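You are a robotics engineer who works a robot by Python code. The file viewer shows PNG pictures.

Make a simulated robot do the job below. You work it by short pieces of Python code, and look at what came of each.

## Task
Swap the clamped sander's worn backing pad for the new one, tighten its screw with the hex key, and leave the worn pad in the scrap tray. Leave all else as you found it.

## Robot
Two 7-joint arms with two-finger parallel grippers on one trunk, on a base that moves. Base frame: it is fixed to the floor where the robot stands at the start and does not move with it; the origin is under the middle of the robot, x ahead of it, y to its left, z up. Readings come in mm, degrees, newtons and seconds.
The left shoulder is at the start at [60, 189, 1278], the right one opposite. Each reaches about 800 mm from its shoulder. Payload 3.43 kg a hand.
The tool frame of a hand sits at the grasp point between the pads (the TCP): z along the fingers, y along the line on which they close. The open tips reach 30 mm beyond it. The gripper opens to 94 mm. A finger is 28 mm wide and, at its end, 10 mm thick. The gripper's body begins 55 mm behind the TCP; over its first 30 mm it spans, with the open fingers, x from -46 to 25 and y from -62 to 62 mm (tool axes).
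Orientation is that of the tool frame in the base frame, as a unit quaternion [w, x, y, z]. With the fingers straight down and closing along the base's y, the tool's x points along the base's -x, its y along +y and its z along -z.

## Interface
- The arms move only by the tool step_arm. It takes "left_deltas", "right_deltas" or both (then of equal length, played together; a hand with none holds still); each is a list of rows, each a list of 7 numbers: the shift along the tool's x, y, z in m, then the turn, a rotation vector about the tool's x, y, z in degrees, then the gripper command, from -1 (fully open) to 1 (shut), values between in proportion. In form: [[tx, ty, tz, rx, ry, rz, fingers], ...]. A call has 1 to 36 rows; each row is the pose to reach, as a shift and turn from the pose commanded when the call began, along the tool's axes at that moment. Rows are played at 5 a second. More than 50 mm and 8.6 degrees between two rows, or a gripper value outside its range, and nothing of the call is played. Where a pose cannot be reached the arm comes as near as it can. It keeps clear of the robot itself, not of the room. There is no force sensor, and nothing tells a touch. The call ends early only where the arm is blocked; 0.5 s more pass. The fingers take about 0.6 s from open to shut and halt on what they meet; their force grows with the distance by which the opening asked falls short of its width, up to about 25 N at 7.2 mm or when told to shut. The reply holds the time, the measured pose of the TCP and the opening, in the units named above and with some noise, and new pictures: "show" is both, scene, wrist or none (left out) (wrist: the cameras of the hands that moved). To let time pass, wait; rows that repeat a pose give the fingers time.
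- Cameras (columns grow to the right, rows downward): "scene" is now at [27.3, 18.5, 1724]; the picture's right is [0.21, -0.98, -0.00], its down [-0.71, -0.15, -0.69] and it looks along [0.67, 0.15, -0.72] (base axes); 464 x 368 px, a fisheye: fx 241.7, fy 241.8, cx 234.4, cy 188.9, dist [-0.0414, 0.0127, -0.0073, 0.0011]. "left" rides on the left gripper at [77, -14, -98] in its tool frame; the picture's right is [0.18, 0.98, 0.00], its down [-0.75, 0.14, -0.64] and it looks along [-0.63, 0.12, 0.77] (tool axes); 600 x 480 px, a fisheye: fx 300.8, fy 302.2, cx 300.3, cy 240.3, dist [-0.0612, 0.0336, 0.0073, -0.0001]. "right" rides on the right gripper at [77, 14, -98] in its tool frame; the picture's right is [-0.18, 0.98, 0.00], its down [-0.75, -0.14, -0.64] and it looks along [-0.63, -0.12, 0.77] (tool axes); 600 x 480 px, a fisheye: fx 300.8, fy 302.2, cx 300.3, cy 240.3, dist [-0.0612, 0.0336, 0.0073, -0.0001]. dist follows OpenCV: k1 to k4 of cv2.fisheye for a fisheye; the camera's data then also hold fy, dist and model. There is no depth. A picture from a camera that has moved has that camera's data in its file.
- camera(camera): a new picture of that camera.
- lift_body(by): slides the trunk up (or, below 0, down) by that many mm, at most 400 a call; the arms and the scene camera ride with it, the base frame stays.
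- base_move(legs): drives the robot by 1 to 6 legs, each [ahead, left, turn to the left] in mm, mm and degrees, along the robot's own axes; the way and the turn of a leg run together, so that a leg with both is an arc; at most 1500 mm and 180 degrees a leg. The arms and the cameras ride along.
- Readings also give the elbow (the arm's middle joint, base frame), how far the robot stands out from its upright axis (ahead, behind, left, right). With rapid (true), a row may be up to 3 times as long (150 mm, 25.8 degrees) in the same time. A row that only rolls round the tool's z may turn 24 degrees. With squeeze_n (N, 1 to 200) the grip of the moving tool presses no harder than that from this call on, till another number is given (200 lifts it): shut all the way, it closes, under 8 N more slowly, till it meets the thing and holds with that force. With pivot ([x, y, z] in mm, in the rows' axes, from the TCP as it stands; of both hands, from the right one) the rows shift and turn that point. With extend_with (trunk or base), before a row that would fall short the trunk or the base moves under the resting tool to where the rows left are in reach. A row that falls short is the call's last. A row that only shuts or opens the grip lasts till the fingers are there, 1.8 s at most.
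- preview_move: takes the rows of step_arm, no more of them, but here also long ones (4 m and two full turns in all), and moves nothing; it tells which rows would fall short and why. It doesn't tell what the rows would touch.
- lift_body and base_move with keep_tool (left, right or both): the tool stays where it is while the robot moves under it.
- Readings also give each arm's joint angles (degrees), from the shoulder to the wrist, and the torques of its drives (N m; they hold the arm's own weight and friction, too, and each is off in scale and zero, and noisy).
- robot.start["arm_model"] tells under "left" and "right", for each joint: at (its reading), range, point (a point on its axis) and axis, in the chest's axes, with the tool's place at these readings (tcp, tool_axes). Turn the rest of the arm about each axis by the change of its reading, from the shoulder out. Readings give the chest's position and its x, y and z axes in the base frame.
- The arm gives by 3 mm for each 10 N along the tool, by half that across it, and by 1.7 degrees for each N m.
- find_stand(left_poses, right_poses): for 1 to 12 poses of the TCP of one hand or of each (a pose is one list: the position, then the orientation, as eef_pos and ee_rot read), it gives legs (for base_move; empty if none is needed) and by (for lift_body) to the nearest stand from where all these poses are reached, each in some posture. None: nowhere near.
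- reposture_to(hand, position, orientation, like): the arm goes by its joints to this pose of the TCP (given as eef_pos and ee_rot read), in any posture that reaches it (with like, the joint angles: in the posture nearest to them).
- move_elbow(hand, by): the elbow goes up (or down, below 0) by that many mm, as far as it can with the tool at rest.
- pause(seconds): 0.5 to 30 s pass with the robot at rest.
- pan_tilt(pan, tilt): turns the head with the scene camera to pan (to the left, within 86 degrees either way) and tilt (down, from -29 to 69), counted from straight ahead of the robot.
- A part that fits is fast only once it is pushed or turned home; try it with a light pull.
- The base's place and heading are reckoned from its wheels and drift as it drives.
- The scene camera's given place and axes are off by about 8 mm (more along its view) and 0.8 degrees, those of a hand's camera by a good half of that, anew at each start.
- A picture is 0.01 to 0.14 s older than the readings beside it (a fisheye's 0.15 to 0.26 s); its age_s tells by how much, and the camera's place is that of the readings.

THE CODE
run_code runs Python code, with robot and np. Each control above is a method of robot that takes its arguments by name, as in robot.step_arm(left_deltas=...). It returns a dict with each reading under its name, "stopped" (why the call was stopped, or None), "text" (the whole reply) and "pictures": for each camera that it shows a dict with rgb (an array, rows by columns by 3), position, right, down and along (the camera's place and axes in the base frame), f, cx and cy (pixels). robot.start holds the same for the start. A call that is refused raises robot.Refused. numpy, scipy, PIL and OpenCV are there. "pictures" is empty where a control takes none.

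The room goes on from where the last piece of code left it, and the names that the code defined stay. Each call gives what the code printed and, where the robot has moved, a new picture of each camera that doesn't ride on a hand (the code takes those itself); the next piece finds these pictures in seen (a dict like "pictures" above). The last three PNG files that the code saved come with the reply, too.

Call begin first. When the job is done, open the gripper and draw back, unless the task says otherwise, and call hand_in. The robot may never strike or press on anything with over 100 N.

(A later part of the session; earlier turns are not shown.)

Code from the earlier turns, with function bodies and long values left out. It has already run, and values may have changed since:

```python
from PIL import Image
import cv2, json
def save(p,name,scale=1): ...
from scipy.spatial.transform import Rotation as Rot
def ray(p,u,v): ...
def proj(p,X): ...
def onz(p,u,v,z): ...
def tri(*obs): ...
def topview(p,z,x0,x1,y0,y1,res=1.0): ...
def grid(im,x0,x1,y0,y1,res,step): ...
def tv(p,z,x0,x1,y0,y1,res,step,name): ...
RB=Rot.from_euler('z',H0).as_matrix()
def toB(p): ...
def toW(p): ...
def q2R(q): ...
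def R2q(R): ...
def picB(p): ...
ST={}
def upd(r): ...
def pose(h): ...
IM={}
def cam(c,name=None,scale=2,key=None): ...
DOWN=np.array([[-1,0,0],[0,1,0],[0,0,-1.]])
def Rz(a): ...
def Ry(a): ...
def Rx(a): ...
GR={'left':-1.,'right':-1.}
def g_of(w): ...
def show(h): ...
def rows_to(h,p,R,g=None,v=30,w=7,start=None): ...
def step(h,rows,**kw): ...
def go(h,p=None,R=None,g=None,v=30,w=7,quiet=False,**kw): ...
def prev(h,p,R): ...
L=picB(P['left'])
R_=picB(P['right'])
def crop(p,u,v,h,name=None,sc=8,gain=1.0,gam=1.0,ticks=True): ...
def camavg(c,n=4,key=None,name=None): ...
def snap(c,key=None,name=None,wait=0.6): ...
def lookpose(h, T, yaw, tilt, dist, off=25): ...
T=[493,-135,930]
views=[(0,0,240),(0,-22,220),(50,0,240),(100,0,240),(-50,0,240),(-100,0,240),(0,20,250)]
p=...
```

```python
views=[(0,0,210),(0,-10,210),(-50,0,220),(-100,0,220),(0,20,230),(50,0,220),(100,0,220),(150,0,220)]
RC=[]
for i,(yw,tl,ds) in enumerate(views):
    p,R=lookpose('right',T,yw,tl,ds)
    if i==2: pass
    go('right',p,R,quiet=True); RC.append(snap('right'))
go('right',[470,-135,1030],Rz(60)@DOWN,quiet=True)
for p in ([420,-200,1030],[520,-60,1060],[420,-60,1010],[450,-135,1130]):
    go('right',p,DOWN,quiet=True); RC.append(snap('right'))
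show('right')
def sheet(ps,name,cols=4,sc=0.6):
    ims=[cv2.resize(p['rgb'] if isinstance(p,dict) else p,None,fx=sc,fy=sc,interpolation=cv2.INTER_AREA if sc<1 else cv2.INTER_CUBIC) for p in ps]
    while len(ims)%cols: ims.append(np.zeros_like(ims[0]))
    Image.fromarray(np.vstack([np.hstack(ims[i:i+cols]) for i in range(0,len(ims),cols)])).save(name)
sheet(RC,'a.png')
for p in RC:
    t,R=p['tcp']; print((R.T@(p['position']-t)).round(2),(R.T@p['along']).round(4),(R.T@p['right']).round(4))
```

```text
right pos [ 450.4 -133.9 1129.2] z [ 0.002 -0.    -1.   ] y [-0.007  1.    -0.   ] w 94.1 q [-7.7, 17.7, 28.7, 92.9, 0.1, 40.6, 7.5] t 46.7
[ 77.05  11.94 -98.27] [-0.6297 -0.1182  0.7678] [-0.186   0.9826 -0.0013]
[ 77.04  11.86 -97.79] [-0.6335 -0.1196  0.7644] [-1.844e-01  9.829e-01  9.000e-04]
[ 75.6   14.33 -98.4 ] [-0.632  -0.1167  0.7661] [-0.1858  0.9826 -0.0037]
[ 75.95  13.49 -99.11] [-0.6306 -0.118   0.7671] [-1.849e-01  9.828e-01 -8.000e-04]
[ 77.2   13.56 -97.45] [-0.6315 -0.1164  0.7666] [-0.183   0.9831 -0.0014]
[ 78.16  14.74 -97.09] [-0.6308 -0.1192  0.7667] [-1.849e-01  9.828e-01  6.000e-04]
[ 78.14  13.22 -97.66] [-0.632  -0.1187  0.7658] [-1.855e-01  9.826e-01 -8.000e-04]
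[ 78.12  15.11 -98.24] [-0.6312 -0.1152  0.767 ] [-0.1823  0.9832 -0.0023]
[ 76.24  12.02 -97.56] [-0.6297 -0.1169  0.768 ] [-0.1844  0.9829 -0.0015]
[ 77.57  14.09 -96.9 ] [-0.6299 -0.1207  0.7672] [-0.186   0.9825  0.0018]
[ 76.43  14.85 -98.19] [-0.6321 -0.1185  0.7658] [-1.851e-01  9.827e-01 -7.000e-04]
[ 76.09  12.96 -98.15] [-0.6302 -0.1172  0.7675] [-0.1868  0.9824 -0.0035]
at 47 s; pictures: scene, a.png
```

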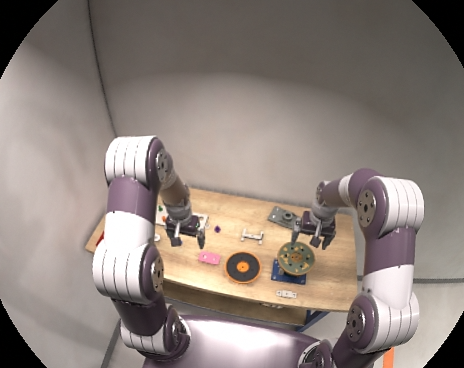

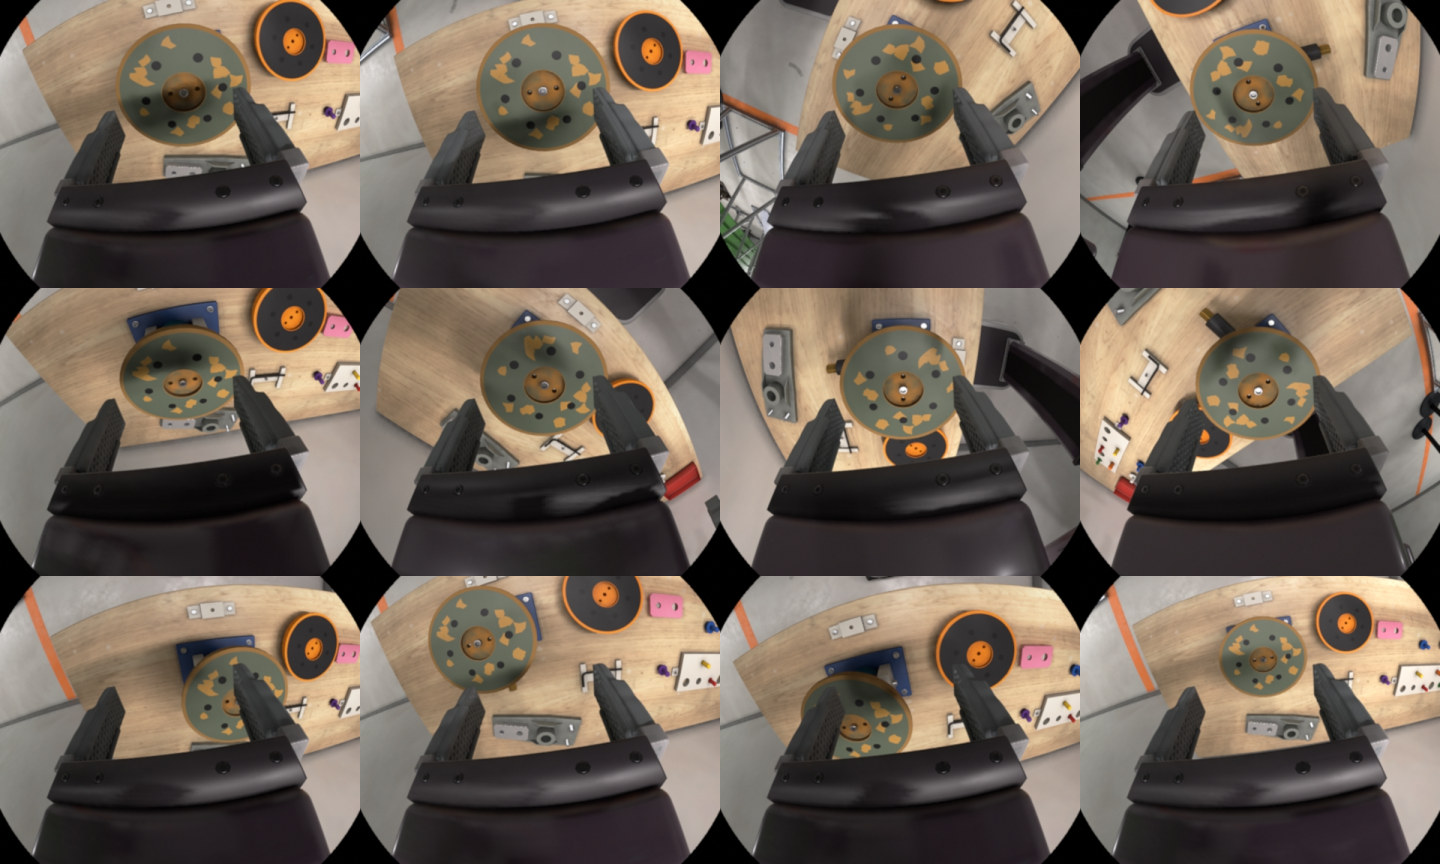

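```python
ims=[topview(p,932,403,583,-225,-45,0.5) for p in RC]
sheet(ims,'a.png',4,1.0)
```

```text
at 47 s; pictures: a.png
```

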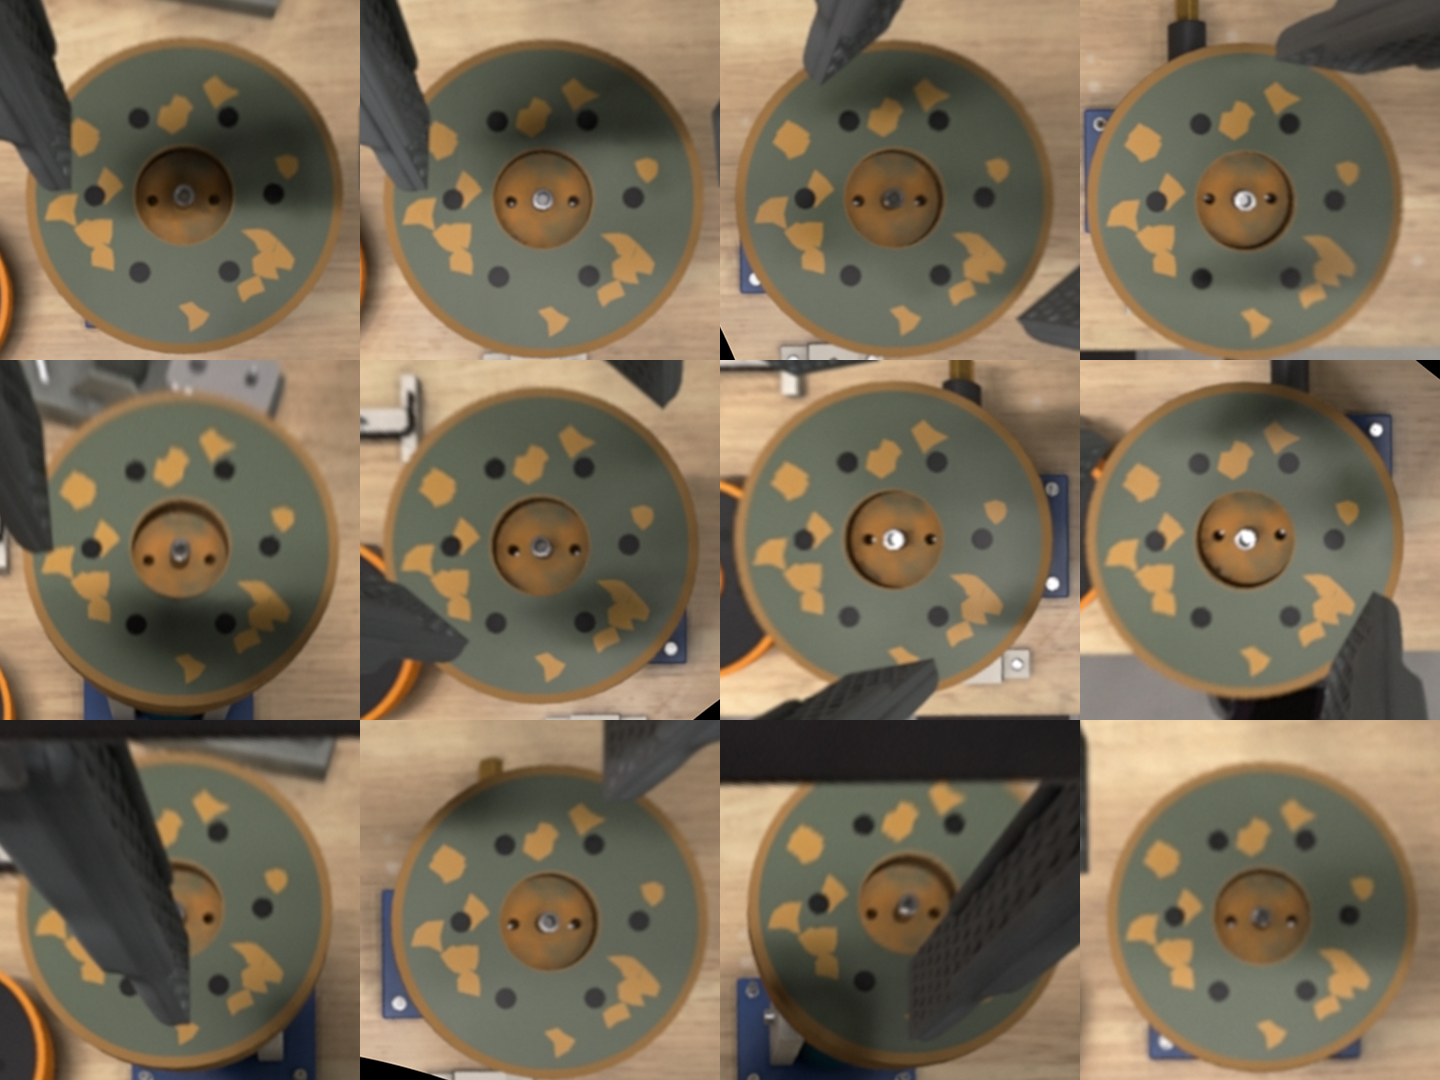

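```python
go('right',[330,-380,1080],DOWN)
LC=[]
views=[(0,0,220),(-45,0,220),(-100,0,220),(-150,0,220),(-60,0,260),(-20,20,240),(45,0,220),(90,0,220)]
for i,(yw,tl,ds) in enumerate(views):
    p,R=lookpose('left',T,yw,tl,ds)
    r=go('left',p,R,quiet=True); LC.append(snap('left'))
for p in ([420,-60,1030],[450,-20,1130],[520,-50,1040]):
    go('left',p,DOWN,quiet=True); LC.append(snap('left'))
show('left')
sheet(LC,'a.png')
```

```text
right pos [ 331.7 -381.2 1081.6] z [-0.004 -0.001 -1.   ] y [ 0.001  1.    -0.001] w 94.1 q [35.8, 12.8, 36.8, 104.0, -0.2, 26.5, -35.4] t 49.3
left pos [ 520.3  -50.8 1038.9] z [ 0.  0. -1.] y [0.003 1.    0.   ] w 93.9 q [-27.8, 54.3, 16.2, 60.8, -0.1, 48.5, 27.6] t 80.3
at 80 s; pictures: scene, a.png
```

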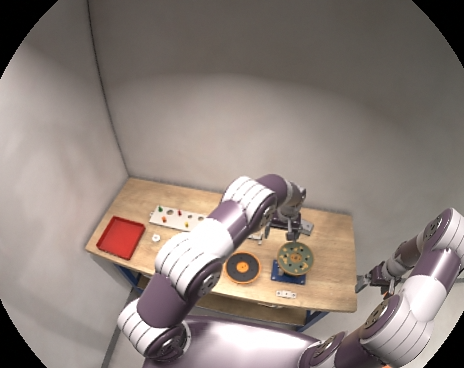

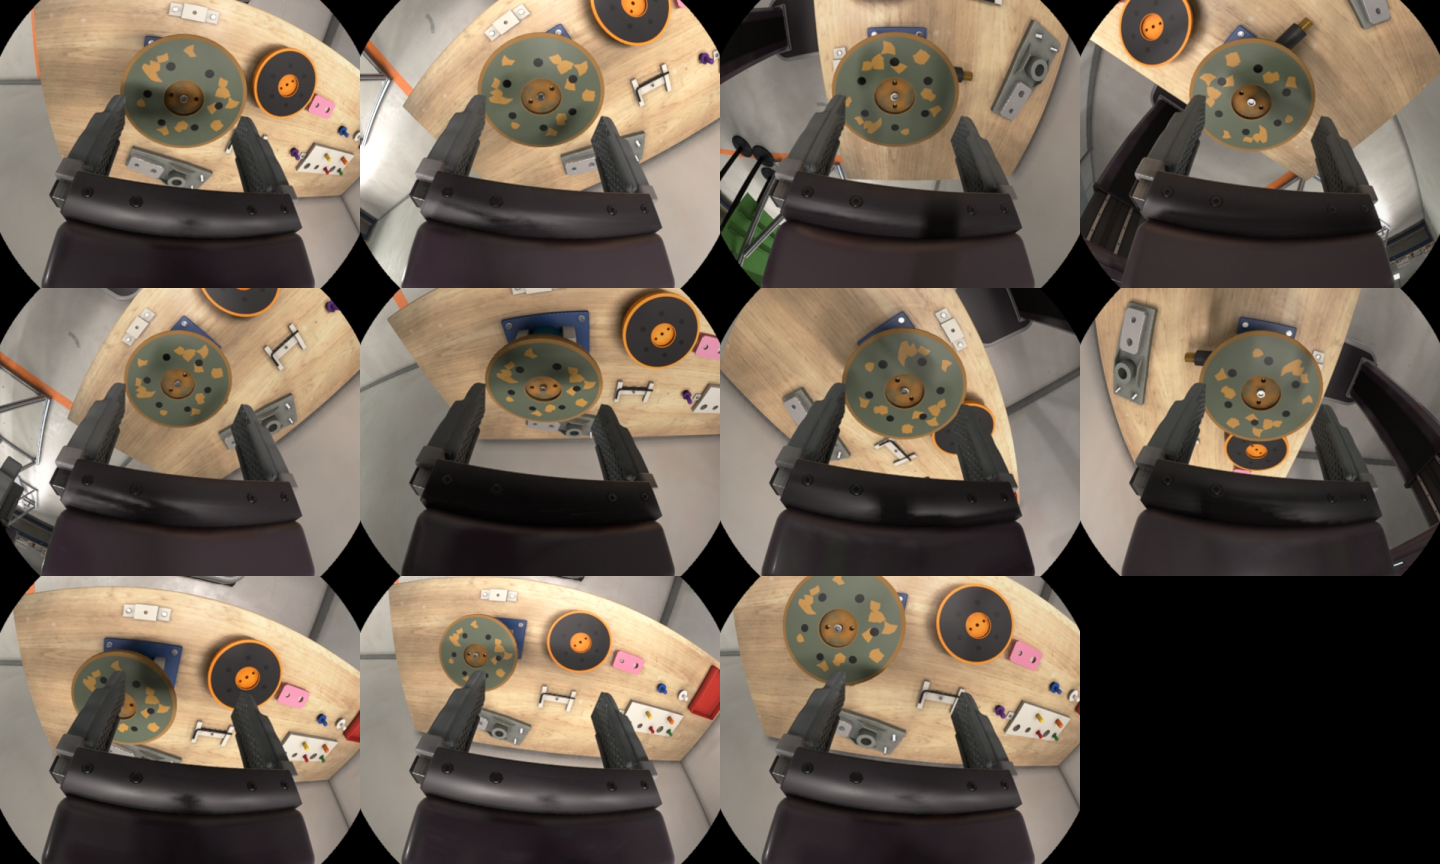

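```python
from scipy.optimize import least_squares
from scipy import ndimage as ndi
def finddot(p,X,rad=5.5,search=8,res=0.25):
    h=search+rad+6
    im=topview(p,X[2],X[0]-h,X[0]+h,X[1]-h,X[1]+h,res).astype(np.float32)
    g=np.log(im[...,1]+3)
    n=int((rad+2.5)/res); yy,xx=np.mgrid[-n:n+1,-n:n+1]*res; rr=np.hypot(xx,yy)
    t=(1/(1+np.exp(-(rr-rad)/0.4))).astype(np.float32)
    m=cv2.matchTemplate(g,t,cv2.TM_CCOEFF_NORMED)
    c=(m.shape[0]-1)/2; yy,xx=np.mgrid[:m.shape[0],:m.shape[1]]
    m2=np.where(np.hypot(yy-c,xx-c)*res<=search,m,-1)
    i,j=np.unravel_index(m2.argmax(),m.shape)
    def sub(a,b,c): return 0.5*(a-c)/(a-2*b+c) if a-2*b+c<0 else 0
    di=sub(m[i-1,j],m[i,j],m[i+1,j]);dj=sub(m[i,j-1],m[i,j],m[i,j+1])
    Y=np.array([X[0]+h-(i+di+n)*res,X[1]+h-(j+dj+n)*res,X[2]])
    return proj(p,Y),float(m[i,j]),Y
C0=np.array([489.5,-135.5,932])
dots=[C0+44.5*np.array([np.sin(a),np.cos(a),0]) for a in np.radians(np.arange(6)*60)]
OBS=[]
for hi,(hn,CC) in enumerate((('right',RC),('left',LC))):
    for vi,p in enumerate(CC):
        s=''
        for k,X in enumerate(dots):
            uv,sc,Y=finddot(p,X,search=10)
            s+=' %.2f(%.1f,%.1f)'%(sc,*(Y-X)[:2])
            if sc>0.86: OBS.append((hn,vi,k,uv))
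        print(hn,vi,s)
```

```text
right 0  0.96(-4.2,-0.9) 0.96(-4.2,-1.0) 0.92(-3.8,-1.3) 0.93(-2.6,-1.6) 0.98(-3.4,-1.7) 0.99(-3.8,-1.4)
right 1  0.95(-6.0,0.1) 0.94(-5.8,-0.6) 0.96(-5.1,-0.8) 0.99(-5.1,-1.5) 0.97(-5.5,-1.5) 0.99(-6.1,-0.8)
right 2  0.94(-5.8,3.9) 0.95(-5.0,3.9) 0.96(-4.9,3.6) 0.98(-4.9,3.0) 0.97(-5.2,2.9) 0.98(-5.5,3.2)
right 3  0.88(-7.4,8.3) 0.95(-6.9,8.1) 0.94(-6.7,8.3) 0.97(-6.5,7.9) 0.92(-6.2,7.8) 0.95(-7.0,7.4)
right 4  0.93(-0.7,0.9) 0.95(-0.5,0.7) 0.94(0.2,0.8) 0.96(0.5,0.4) 0.96(0.2,0.4) 0.94(-0.1,0.1)
right 5  0.94(0.5,1.0) 0.96(0.8,1.0) 0.97(1.4,1.0) 0.98(1.4,0.7) 0.94(1.5,0.4) 0.98(0.8,0.5)
right 6  0.94(3.6,4.7) 0.97(4.0,4.6) 0.97(4.2,4.6) 0.99(4.2,4.3) 0.97(4.2,3.8) 0.98(3.9,3.9)
right 7  0.94(2.9,8.9) 0.98(3.3,8.7) 0.97(3.6,8.6) 0.96(4.2,7.9) 0.97(3.9,7.9) 0.97(3.4,8.0)
right 8  0.40(1.0,-6.3) 0.47(6.1,-1.4) 0.95(-0.8,4.0) 0.96(-0.3,3.9) 0.97(-0.3,3.6) 0.58(-0.2,3.3)
right 9  0.94(-7.5,-3.9) 0.96(-7.2,-3.9) 0.96(-6.9,-4.0) 0.98(-6.7,-4.3) 0.97(-6.7,-4.5) 0.98(-6.9,-4.5)
right 10  0.95(1.7,-2.9) 0.95(2.7,-3.4) 0.95(3.2,-4.2) 0.44(-6.2,-3.7) 0.42(-4.5,2.6) 0.93(1.2,-3.7)
right 11  0.92(-4.7,-0.7) 0.95(-5.3,-0.7) 0.95(-5.0,0.2) 0.94(-4.0,0.7) 0.96(-3.0,-0.1) 0.97(-3.4,-0.9)
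left 0  0.96(4.5,8.3) 0.97(4.4,7.6) 0.94(4.3,7.4) 0.96(4.7,7.3) 0.98(4.4,7.7) 0.99(4.4,8.1)
left 1  0.96(4.2,4.4) 0.94(4.7,3.8) 0.97(4.5,3.6) 0.97(4.1,3.4) 0.95(3.9,3.6) 0.98(4.1,3.9)
left 2  0.94(1.1,1.5) 0.98(1.5,1.1) 0.97(1.2,1.2) 0.98(1.1,1.3) 0.95(1.3,1.4) 0.94(1.3,1.4)
left 3  0.94(-3.9,2.2) 0.94(-4.0,1.6) 0.96(-4.0,1.9) 0.97(-3.6,2.0) 0.97(-3.7,2.1) 0.98(-3.7,1.8)
left 4  0.94(1.9,4.6) 0.97(1.6,4.4) 0.96(1.3,4.8) 0.97(1.5,5.1) 0.97(2.1,5.0) 0.94(2.3,4.4)
left 5  0.78(11.1,5.2) 0.81(11.7,4.5) 0.89(10.8,3.7) 0.95(10.1,3.3) 0.97(9.8,3.8) 0.87(10.7,4.7)
left 6  0.93(-0.4,10.3) 0.96(-0.7,9.9) 0.96(-0.6,10.3) 0.95(-0.3,10.6) 0.92(-0.1,10.9) 0.96(-0.1,10.5)
left 7  0.90(-2.2,10.7) 0.97(-2.2,10.2) 0.95(-2.4,10.3) 0.94(-2.6,10.7) 0.91(-2.7,11.0) 0.95(-2.2,10.4)
left 8  0.94(5.7,4.1) 0.96(5.5,3.6) 0.20(-2.5,-9.5) 0.31(-5.2,9.2) 0.90(5.7,3.7) 0.93(5.6,4.0)
left 9  0.93(1.4,2.8) 0.66(0.5,4.1) 0.95(0.6,3.3) 0.97(1.5,3.7) 0.96(2.3,3.4) 0.96(2.4,2.7)
left 10  0.94(0.7,3.3) 0.95(0.8,3.0) 0.97(0.7,3.1) 0.98(0.7,3.1) 0.98(0.9,3.0) 0.98(1.0,3.2)
at 80 s; pictures: none, as the robot has not moved
```

```python
def camR(p): return np.stack([p['right'],p['down'],p['along']],1)
def nomount(CC):
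    ts=[];Rs=[]
    for p in CC:
        t,R=p['tcp']; ts.append(R.T@(p['position']-t)); Rs.append(R.T@camR(p))
    return np.mean(ts,0),Rot.from_matrix(Rs).mean().as_matrix()
NM={'right':nomount(RC),'left':nomount(LC)}
def corr(p,hn,x,mode):
    if mode=='cam': c=p['position'];Rc=Rot.from_matrix(camR(p)).as_matrix()
    else:
        t,R=p['tcp']; c=t+R@NM[hn][0]; Rc=R@NM[hn][1]
    q=dict(p); q['position']=c+Rc@x[:3]; M=Rc@Rot.from_rotvec(x[3:6],degrees=True).as_matrix()
    q['right'],q['down'],q['along']=M[:,0],M[:,1],M[:,2]
    if len(x)>6: q['f']=p['f']*(1+x[6]/100);q['fy']=p['fy']*(1+x[6]/100)
    return q
def res(x,mode,det=False):
    X=x[14:].reshape(-1,3); out=[]
    Q={'right':[corr(p,'right',x[:7],mode) for p in RC],'left':[corr(p,'left',x[7:14],mode) for p in LC]}
    for hn,vi,k,uv in OBS: out.append(proj(Q[hn][vi],X[k])-uv)
    if det: return np.array(out)
    return np.concatenate([np.ravel(out),x[:3]/4*0.5,x[7:10]/4*0.5,x[3:6]/0.5*0.5,x[10:13]/.5*.5,[x[6]/0.3,x[13]/0.3]])
for mode in ['cam','tcp']:
    s=least_squares(res,np.r_[np.zeros(14),np.ravel(dots)],args=(mode,),loss='soft_l1')
    e=res(s.x,mode,True)
    print(mode,'rms',np.sqrt((e**2).mean()),s.x[:7].round(2),s.x[7:14].round(2))
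    X=s.x[14:].reshape(-1,3);print(X.round(2),X.mean(0),np.linalg.norm(X-X.mean(0),axis=1).round(2))
    for hn,CC in(('right',RC),('left',LC)):
        print([tuple(np.mean([e[i] for i,o in enumerate(OBS) if o[0]==hn and o[1]==v],0).round(1).tolist()) for v in range(len(CC))])
    if mode=='cam': SC=s.x.copy()
    else: STc=s.x.copy()
```

```text
cam rms 0.9234964611636292 [ 4.71  4.49  2.94 -0.25  0.06  0.57  0.07] [-1.32 -1.44 -1.32 -0.71 -0.04 -0.13  0.  ]
[[ 488.56  -87.75  943.53]
 [ 525.2  -109.28  943.58]
 [ 525.15 -151.56  943.78]
 [ 488.62 -172.68  943.89]
 [ 452.18 -151.51  943.62]
 [ 452.14 -109.18  943.46]] [ 488.6425991  -130.3260561   943.64287253] [42.58 42.18 42.23 42.36 42.16 42.19]
[(2.5, 0.1), (1.5, 0.2), (-1.6, -1.4), (0.9, -1.0), (-0.3, 0.9), (-0.8, 0.1), (-0.6, -0.1), (-0.4, 0.6), (0.4, -0.2), (0.4, 1.6), (-0.8, -0.5), (0.1, -0.3)]
[(0.3, -1.3), (-0.2, -0.7), (-1.2, 0.7), (0.8, 0.5), (-0.3, 1.9), (0.2, -0.9), (-1.1, 0.5), (1.6, -0.6), (-0.3, 0.4), (0.1, -0.3), (0.1, -0.1)]
tcp rms 0.784850367424044 [ 4.45  3.88  4.17 -0.2   0.33  0.57  0.02] [ 0.61 -0.61  0.88 -0.21 -0.32 -0.55  0.07]
[[ 488.13  -87.08  943.07]
 [ 524.67 -108.36  943.05]
 [ 524.76 -150.27  943.01]
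 [ 488.61 -171.37  943.03]
 [ 452.25 -150.39  942.98]
 [ 452.04 -108.44  942.94]] [ 488.41135777 -129.31894614  943.01518301] [42.24 41.88 41.95 42.05 41.85 41.94]
[(0.6, -0.2), (-0.8, 1.3), (0.1, -0.4), (-0.8, -0.0), (0.4, -0.0), (0.6, -1.3), (-2.1, 0.4), (0.4, 0.2), (-0.6, 0.0), (0.1, -0.4), (0.7, 0.6), (0.1, 0.1)]
[(1.0, -0.5), (-0.8, 0.2), (1.6, 0.4), (0.2, 0.0), (-1.4, -0.2), (-0.9, 0.6), (1.5, 0.4), (-1.0, -1.1), (-0.2, -0.3), (0.2, 0.0), (-0.2, 0.2)]
at 80 s; pictures: none, as the robot has not moved
```

```python
def rmean(Ra,Rb,k): return Ra@Rot.from_rotvec(k*Rot.from_matrix(Ra.T@Rb).as_rotvec()).as_matrix()
def fused_tcp(p,hn):
    t,R=p['tcp']; Rc=Rot.from_matrix(camR(p)).as_matrix(); R2=Rc@NM[hn][1].T; t2=p['position']-R2@NM[hn][0]
    return (t+t2)/2,rmean(R,R2,0.5)
def mount(hn,x): return NM[hn][0]+NM[hn][1]@x[:3], NM[hn][1]@Rot.from_rotvec(x[3:6],degrees=True).as_matrix()
def withpose(p,t,R,M):
    q=dict(p); q['position']=t+R@M[0]; A=R@M[1]; q['right'],q['down'],q['along']=A[:,0],A[:,1],A[:,2]; q['T']=(t,R); return q
FT={'right':[fused_tcp(p,'right') for p in RC],'left':[fused_tcp(p,'left') for p in LC]}
def padpts(c,r,ph): return [np.array(c)+r*np.array([np.sin(a),np.cos(a),0]) for a in np.radians(np.arange(6)*60+ph)]
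def res2(x,det=False):
    X=padpts(x[12:15],x[15],x[16]); out=[]; D=x[17:].reshape(-1,6); Q={'right':[],'left':[]}; i=0
    for hn,CC,xm in(('right',RC,x[:6]),('left',LC,x[6:12])):
        M=mount(hn,xm)
        for p,(t,R) in zip(CC,FT[hn]):
            Q[hn].append(withpose(p,t+D[i,:3],R@Rot.from_rotvec(D[i,3:],degrees=True).as_matrix(),M)); i+=1
    for hn,vi,k,uv in OBS: out.append(proj(Q[hn][vi],X[k])-uv)
    if det: return np.array(out),Q
    return np.concatenate([np.ravel(out)/0.12,x[:3]/3,x[6:9]/3,x[3:6]/0.4,x[9:12]/.4,(D[:,:3]/0.5).ravel(),(D[:,3:]/0.07).ravel()])
s=least_squares(res2,np.r_[np.zeros(12),488.5,-129.8,943.3,42,0,np.zeros(6*23)],loss='soft_l1')
e,Q=res2(s.x,True);print(np.sqrt((e**2).mean()),s.x[:17].round(2))
print(np.sqrt(np.diag(np.linalg.inv(s.jac.T@s.jac)))[:17].round(2))
D=s.x[17:].reshape(-1,6);print(D.std(0))
MT={'right':mount('right',s.x[:6]),'left':mount('left',s.x[6:12])}
print(MT); XB=s.x.copy()
PADC=s.x[12:15].copy()
ims=[topview(p,941,PADC[0]-30,PADC[0]+30,PADC[1]-30,PADC[1]+30,1/6) for p in Q['right'][:8]+Q['left'][:4]]
sheet(ims,'a.png',4,1.0)
```

```text
0.19014242216258018 [ 4.4900e+00  3.9800e+00  4.0000e+00 -1.2000e-01  2.5000e-01  4.9000e-01
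 -1.6000e+00 -2.0800e+00  3.0000e-01 -5.5000e-01  1.5000e-01 -2.7000e-01
  4.8848e+02 -1.2974e+02  9.4223e+02  4.2220e+01 -1.4000e-01]
[0.46 0.94 1.16 0.08 0.13 0.13 0.43 0.96 1.14 0.08 0.12 0.13 0.16 0.18
 1.33 0.12 0.16]
[0.40828124 0.45339854 0.49181979 0.02296207 0.02457016 0.03617147]
{'right': (array([ 70.61830045,  16.88848846, -97.39300546]), array([[-0.18858637, -0.75044867, -0.63345243],
       [ 0.98200747, -0.15055562, -0.11399271],
       [-0.00982414, -0.64355249,  0.76533893]])), 'left': (array([ 78.20243247, -16.86487332, -96.98594134]), array([[ 1.89501964e-01, -7.46322963e-01, -6.38036865e-01],
       [ 9.81879992e-01,  1.44587871e-01,  1.22499095e-01],
       [ 8.28504949e-04, -6.49689451e-01,  7.60199270e-01]]))}
at 80 s; pictures: a.png
```

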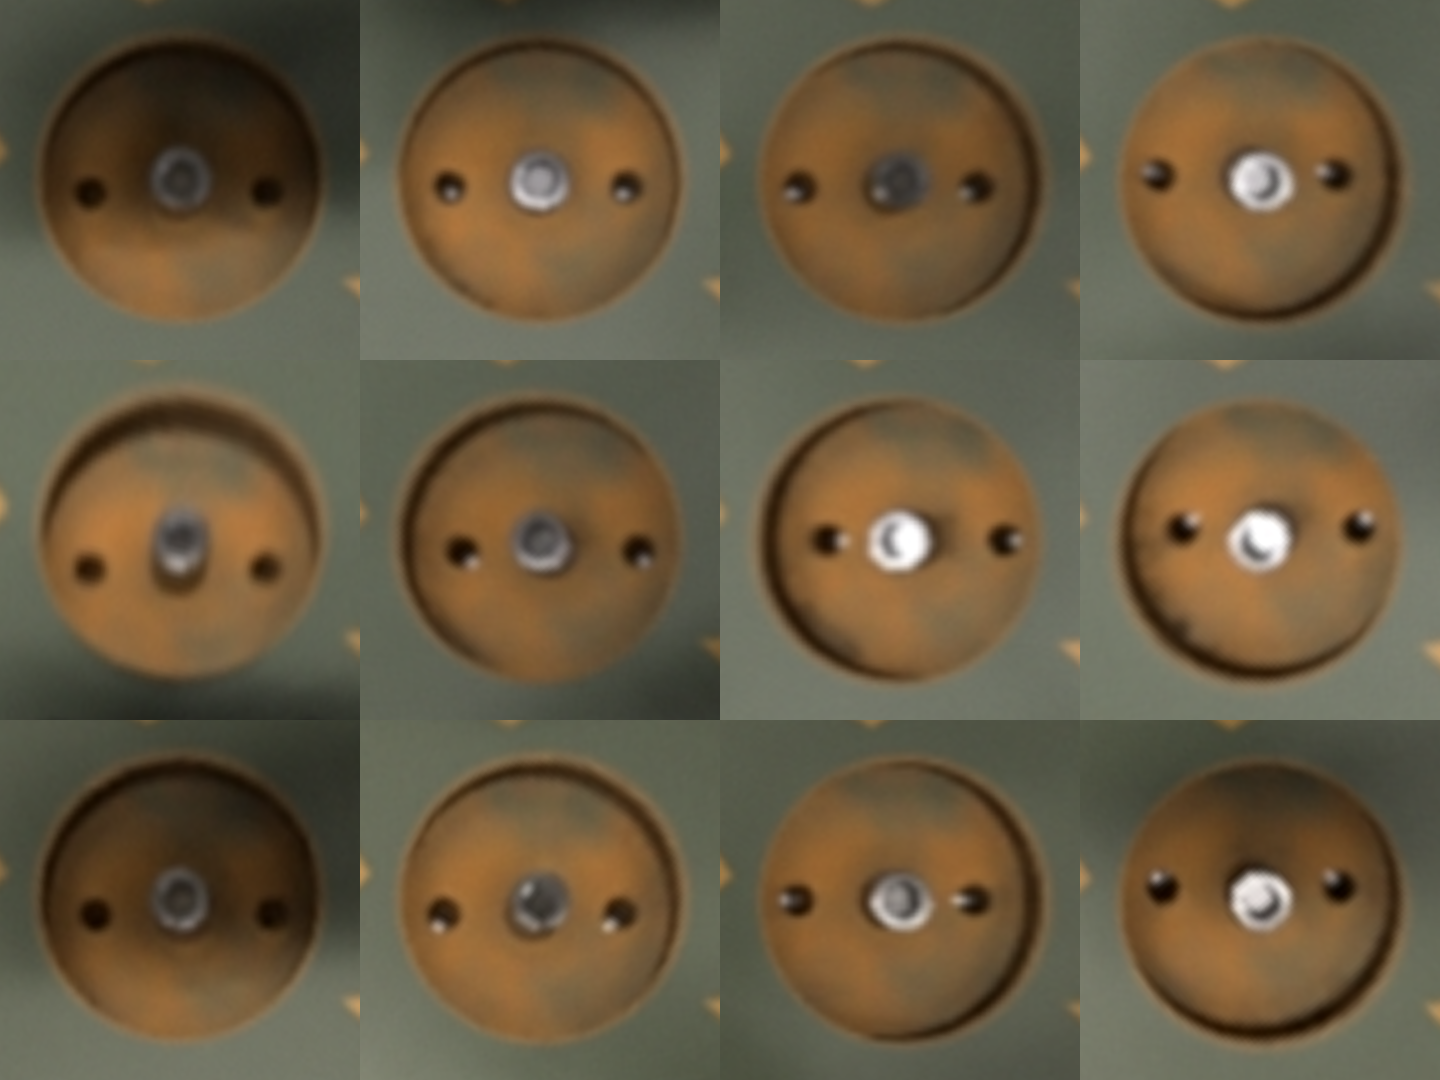

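```python
EST={h:pose(h) for h in('left','right')}
NEST={'left':1,'right':1}
def step(h,rows,free=True,**kw):
    rows=[[float(x) for x in r] for r in rows]
    r=upd(robot.step_arm(**{h+'_deltas':rows},**kw)); GR[h]=rows[-1][6]
    p0,R0=EST[h]; l=np.array(rows[-1]); dR=Rot.from_rotvec(l[3:6],degrees=True).as_matrix()
    p=p0+R0@l[:3]*1000; R=R0@dR
    EST[h]=(p,R); pm,Rm=pose(h)
    bad=bool(r['stopped']) or 'short' in r['text']
    if bad:
        print('STOPPED',r['stopped'],'|',[x for x in r['text'].split('\n') if 'short' in x or 'block' in x]); EST[h]=(pm,Rm); NEST[h]=1
    elif free and np.linalg.norm(l[:6]*[1000,1000,1000,1,1,1])>5:
        if np.linalg.norm(pm-p)>4: print('large deviation',(pm-p).round(1))
        NEST[h]=min(NEST[h]+1,8); k=1/NEST[h]
        EST[h]=(p+k*(pm-p),rmean(R,Rm,k))
    r['bad']=bad
    return r
def dev(h):
    p,R=EST[h]; pm,Rm=pose(h); return (pm-p).round(2),Rot.from_matrix(Rm@R.T).as_rotvec(degrees=True).round(2)
def show(h):
    p,R=EST[h]
    print(h,'cmd',p.round(1),'z',R[:,2].round(3),'y',R[:,1].round(3),'dev',*dev(h),'w',ST[h+'_grip_width'],'q',ST[h+'_joint angles'],'t',ST['t'])
def go(h,p=None,R=None,g=None,v=30,w=7,quiet=False,free=True,**kw):
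    p0,R0=EST[h]
    if p is None:p=p0
    if R is None:R=R0
    while True:
        rows=rows_to(h,p,R,g,v,w,start=EST[h])
        r=step(h,rows[:36],free=free,**kw)
        if len(rows)<=36 or r['bad']:break
    if not quiet: show(h)
    return r
def prev(h,p,R):
    r=robot.preview_move(**{h+'_deltas':[[float(x) for x in rows_to(h,p,R,start=EST[h])[-1]]]}); print(r['text']); return r
def snap(c,key=None,name=None,wait=0.6,n=1):
    if wait: upd(robot.pause(seconds=wait))
    p=camavg(c,n) if n>1 else cam(c)
    t,R=fused_tcp(p,c); p['fused']=(t,R); p['cmd']=EST[c]
    p=withpose(p,t,R,MT[c]); p['hand']=c
    if key: IM[key]=p
    if name: save(p,name,2)
    return p
KV=[]
TK=[625,60,810]
for yw,tl,ds in [(0,0,230),(-60,0,230),(-120,0,230),(60,0,230),(0,30,230)]:
    p,R=lookpose('left',TK,yw,tl,ds); print(p.round())
    if not KV: go('left',[560,70,1040],DOWN)
    r=go('left',p,R); KV.append(snap('left')); print(dev('left'),(KV[-1]['fused'][0]-EST['left'][0]).round(2))
    if r['bad']: break
sheet(KV,'a.png',3,0.8)
```

```text
[605.  60. 920.]
left cmd [ 560.3   69.3 1040.6] z [ 0.001 -0.    -1.   ] y [ 0.002  1.    -0.   ] dev [ 0.29 -0.68  0.65] [-0.01 -0.06 -0.09] w 93.9 q [-13.6, 52.8, 17.2, 62.3, 0.0, 47.6, 13.3] t 81.8
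left cmd [604.9  60.5 920.6] z [-0.002  0.001 -1.   ] y [0.001 1.    0.001] dev [0.23 0.52 0.23] [ 0.13  0.2  -0.12] w 93.9 q [-13.5, 87.7, 4.4, 32.4, -0.1, 55.7, 13.3] t 83.3
(array([0.28, 0.61, 0.23]), array([ 0.13,  0.2 , -0.12])) [0.4  0.28 0.34]
[615.  78. 920.]
STOPPED None | ['left hand out of reach, approached as far as the arm can: row 8 (row 8: joint 6 at its end (1 is at the shoulder); short by 2.0 mm and 3.0 degrees)']
left cmd [611.1  75.2 920.7] z [-0.003  0.003 -1.   ] y [ 0.763  0.646 -0.001] dev [0. 0. 0.] [0. 0. 0.] w 93.9 q [-12.0, 91.4, -5.8, 39.9, -0.2, 54.6, -37.9] t 86.5
(array([-0.18, -0.13, -0.1 ]), array([0., 0., 0.])) [-0.51 -0.34  0.5 ]
at 87 s; pictures: scene, a.png
```

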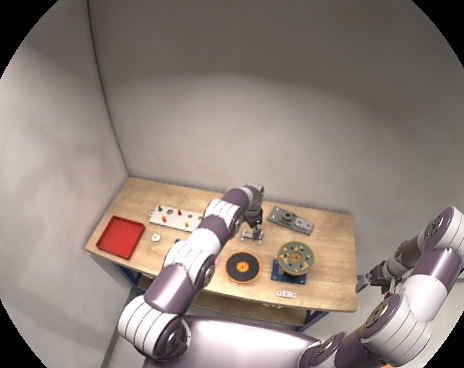

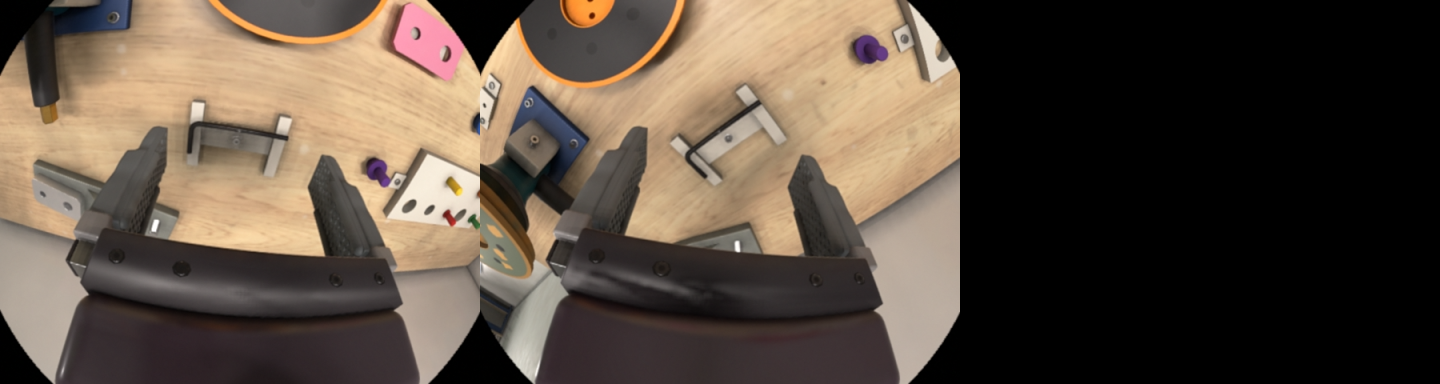

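```python
go('left',[540,120,1000],DOWN)
r=upd(robot.lift_body(by=-200,keep_tool='both'));print(r['text'])
def resync(h):
    upd(robot.pause(seconds=0.6)); EST[h]=pose(h); NEST[h]=1
resync('left');resync('right');show('left');show('right')
```

```text
left cmd [539.7 121.2 999.8] z [ 0.    -0.002 -1.   ] y [-0.001  1.    -0.002] dev [-0.26  1.2  -0.25] [-0.13 -0.03  0.08] w 93.9 q [-8.1, 57.8, 7.1, 78.8, 0.4, 36.1, 7.6] t 89.2
t: 92.3
left_eef_pos: [628.3, 246.1, 1000.5]
left_ee_rot: [0.001, -0.244, 0.97, -0.002]
left_grip_width: 93.9
left_joint angles: [-8.2, 40.9, 5.4, 80.0, 0.3, 53.4, 7.8]
left_joint torques: [-0.64, -15.0, -8.48, -3.9, 0.06, 0.0, -0.15]
left_elbow: [401.1, 165.1, 1341.4]
left hand out of reach, approached as far as the arm can: row 1
right_eef_pos: [681.2, -294.4, 1080.0]
right_ee_rot: [-0.002, -0.243, 0.97, -0.001]
right_grip_width: 94.1
right_joint angles: [35.8, -1.5, 25.9, 102.8, -0.2, 52.9, -35.4]
right_joint torques: [0.31, -6.94, -8.18, -4.03, -0.1, -0.05, -0.08]
right_elbow: [447.3, -265.0, 1427.3]
trunk travel left (down, up): [-704.0, 286.0]
robot x, y, heading: [209.8, -114.5, 28.2]
stands out: [584.0, 264.0, 262.0, 445.0]
chest position: [211.3, -113.8, 1133.6]
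chest axes: [[0.8797, 0.4755, -0.0016], [-0.4755, 0.8797, 0.0006], [0.0017, 0.0002, 1.0]]
head pan, tilt: [12.3, 46.3]
left cmd [ 539.   120.  1000.3] z [ 0.001 -0.004 -1.   ] y [-0.001  1.    -0.004] dev [ 0.   0.  -0.1] [0. 0. 0.] w 93.9 q [-8.2, 40.9, 5.4, 80.0, 0.3, 53.4, 7.8] t 93.5
right cmd [ 330.2 -381.3 1079.6] z [-0.004 -0.001 -1.   ] y [ 0.001  1.    -0.001] dev [0. 0. 0.] [0. 0. 0.] w 94.1 q [35.8, -1.5, 25.9, 102.8, -0.2, 52.8, -35.4] t 93.5
at 94 s; pictures: scene
```

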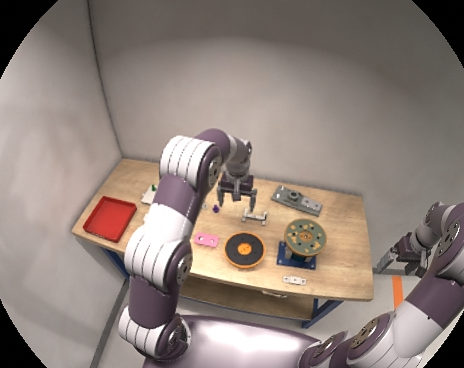

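```python
r=upd(robot.lift_body(by=130,keep_tool='both'));print(ST['chest position'],r['stopped'])
resync('left');resync('right')
print(tri((L,645/2,24/2),(R_,778/2,37/2)))
print(tri((L,446/2,3/2),(R_,568/2,58/2)))
print('leg',onz(R_,497/2,170/2,0),'shelf',onz(R_,700/2,155/2,200), 'edge',onz(L,600/2,97/2,793))
```

```text
[213.1, -112.6, 1261.8] None
(array([200.8, 195.3,  21.8]), [2.2, 2.2])
(array([ 199.9, -206.9,  -39.5]), [2.5, 2.5])
leg [ 397.52490047 -387.34044907    0.        ] shelf [405.04797529 -14.19283384 200.        ] edge [334.92607743 135.83790468 793.        ]
at 97 s; pictures: scene
```

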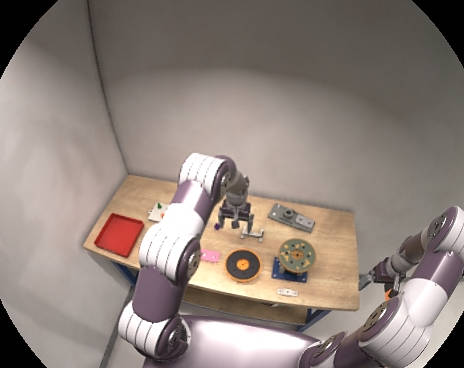

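```python
r=upd(robot.base_move(legs=[[75,50,0]]));print(r['stopped'],ST['robot x, y, heading'],ST['stands out'])
resync('left');resync('right');show('left');show('right')
KV=[]
for yw,tl,ds in [(0,0,230),(-60,0,230),(-120,0,230),(0,30,230),(60,0,230)]:
    p,R=lookpose('left',TK,yw,tl,ds)
    r=go('left',p,R); KV.append(snap('left'))
    if r['bad']: break
sheet(KV,'a.png',3,0.8)
```

```text
None [252.2, -35.7, 28.5] [585.0, 264.0, 264.0, 445.0]
left cmd [613.5 172.2 999.7] z [ 0.001 -0.004 -1.   ] y [ 0.001  1.    -0.004] dev [ 0.66 -0.47 -0.8 ] [0. 0. 0.] w 93.9 q [-8.1, 55.7, 5.6, 80.6, 0.4, 37.9, 7.6] t 100.2
right cmd [ 405.  -331.  1079.9] z [ 0.001  0.004 -1.   ] y [0.003 1.    0.004] dev [0. 0. 0.] [0. 0. 0.] w 94.1 q [36.1, 10.2, 35.1, 105.1, 0.2, 29.5, -36.0] t 100.2
left cmd [605.   60.  920.6] z [ 0.    -0.002 -1.   ] y [-0.     1.    -0.002] dev [ 0.24 -0.22  0.12] [-0.13 -0.03  0.02] w 93.9 q [-21.1, 70.0, 5.5, 67.8, 0.3, 36.5, 20.7] t 101.8
left cmd [615.   77.5 920.5] z [-0.001  0.002 -1.   ] y [0.866 0.5   0.   ] dev [-0.22 -0.14  0.17] [0.21 0.11 0.  ] w 93.9 q [-18.9, 70.4, 5.9, 65.9, -0.3, 37.9, -41.0] t 104.6
left cmd [635.4  77.2 920.3] z [-0.     0.001 -1.   ] y [ 0.865 -0.501 -0.001] dev [ 0.32 -0.52 -0.41] [ 0.17  0.05 -0.23] w 93.9 q [-18.2, 74.6, 3.9, 58.8, -0.1, 42.7, -102.2] t 107.4
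left cmd [552.5  60.  895.6] z [ 0.5    0.001 -0.866] y [-0.002  1.     0.001] dev [ 0.76 -0.98  0.04] [ 0.16 -0.06  0.4 ] w 93.9 q [-30.2, 32.9, 75.6, 49.0, 75.1, -15.4, -47.7] t 112.1
STOPPED None | ['left hand out of reach, approached as far as the arm can: row 8 (row 8: joint 5 at its end (1 is at the shoulder); short by 6.0 mm and 5.0 degrees)']
left cmd [598.8  48.6 913.2] z [ 0.143  0.059 -0.988] y [-0.683  0.728 -0.055] dev [0. 0. 0.] [0. 0. 0.] w 93.9 q [-25.4, 69.2, 3.0, 77.2, 164.5, -25.3, -97.6] t 115.2
at 116 s; pictures: scene, a.png
```

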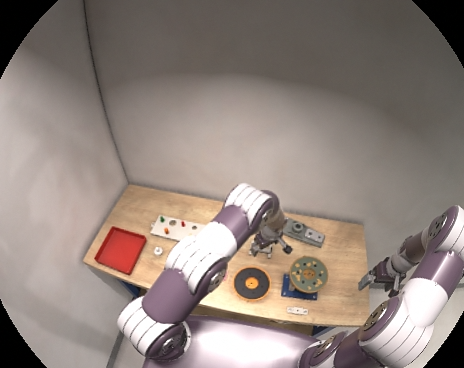

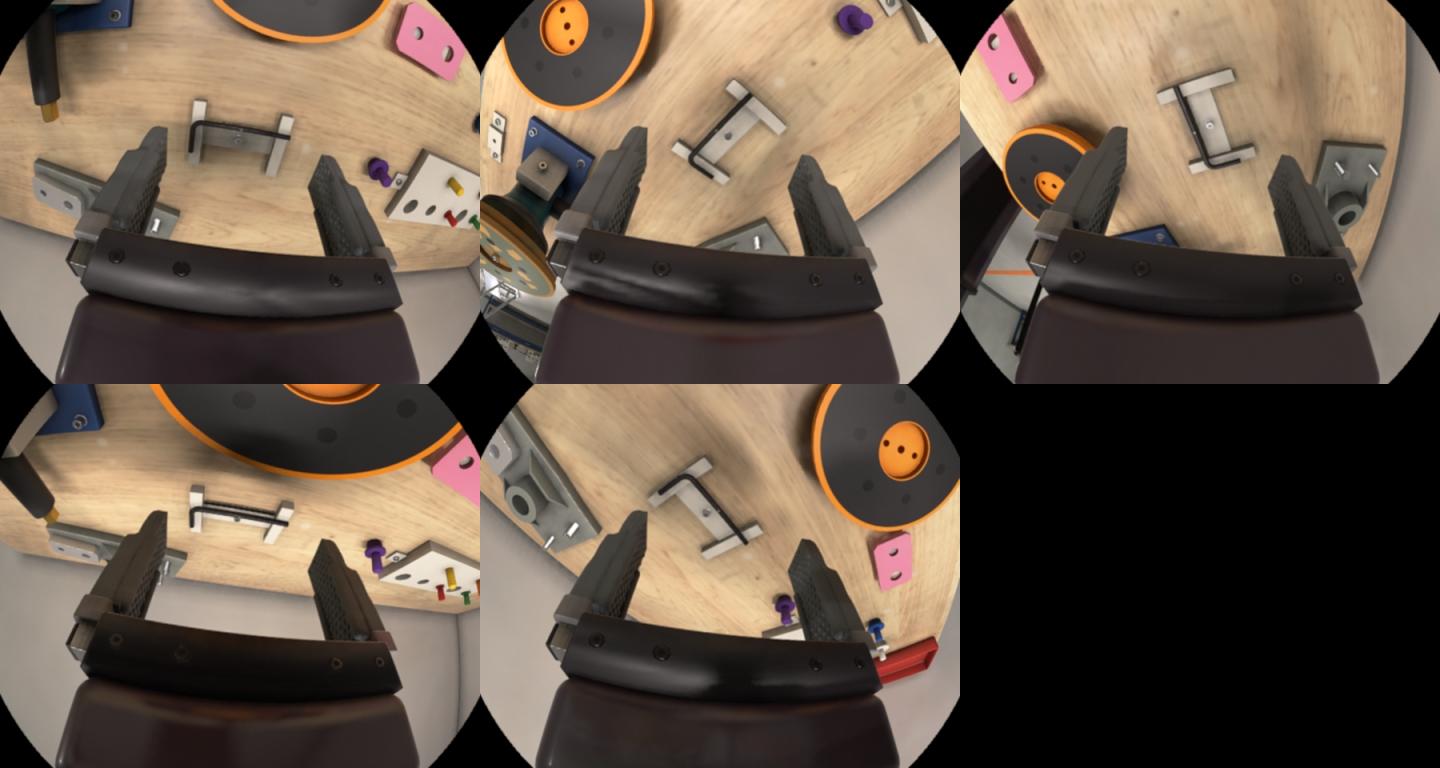

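```python
go('left',EST['left'][0]+[-10,30,90],None)
def repost(h,p,R,like=None):
    kw={} if like is None else {'like':[float(x) for x in like]}
    r=upd(robot.reposture_to(hand=h,position=[float(x) for x in toW(p)],orientation=R2q(RB@R),**kw))
    if r['stopped']: print('STOPPED',r['stopped'])
    EST[h]=(np.array(p,float),R); NEST[h]=6
    if np.linalg.norm(dev(h)[0])>3: resync(h)
    show(h); return r
repost('left',[520,130,1040],DOWN,like=[-8,40,15,90,0,35,8])
ims=[topview(p,810,570,690,0,120,0.25) for p in KV]
sheet([grid(i,570,690,0,120,0.25,20) for i in ims],'a.png',3,1.0)
crop(KV[3],300,160,80,'b.png',6)
```

```text
STOPPED None | ['left hand out of reach, approached as far as the arm can: row 3 (row 3: joint 5 at its end (1 is at the shoulder); short by 24.0 mm and 0.0 degrees)']
left cmd [593.8  63.1 957.9] z [ 0.143  0.059 -0.988] y [-0.683  0.728 -0.055] dev [0. 0. 0.] [0. 0. 0.] w 93.9 q [-24.1, 60.5, 3.8, 84.8, 164.9, -25.4, -99.3] t 116.8
left cmd [ 520.  130. 1040.] z [ 0.  0. -1.] y [0. 1. 0.] dev [0.23 0.11 1.5 ] [ 0.11 -0.03  0.04] w 93.9 q [-16.1, 36.4, 12.1, 102.1, 0.0, 29.3, 16.1] t 120.4
at 120 s; pictures: scene, a.png, b.png
```

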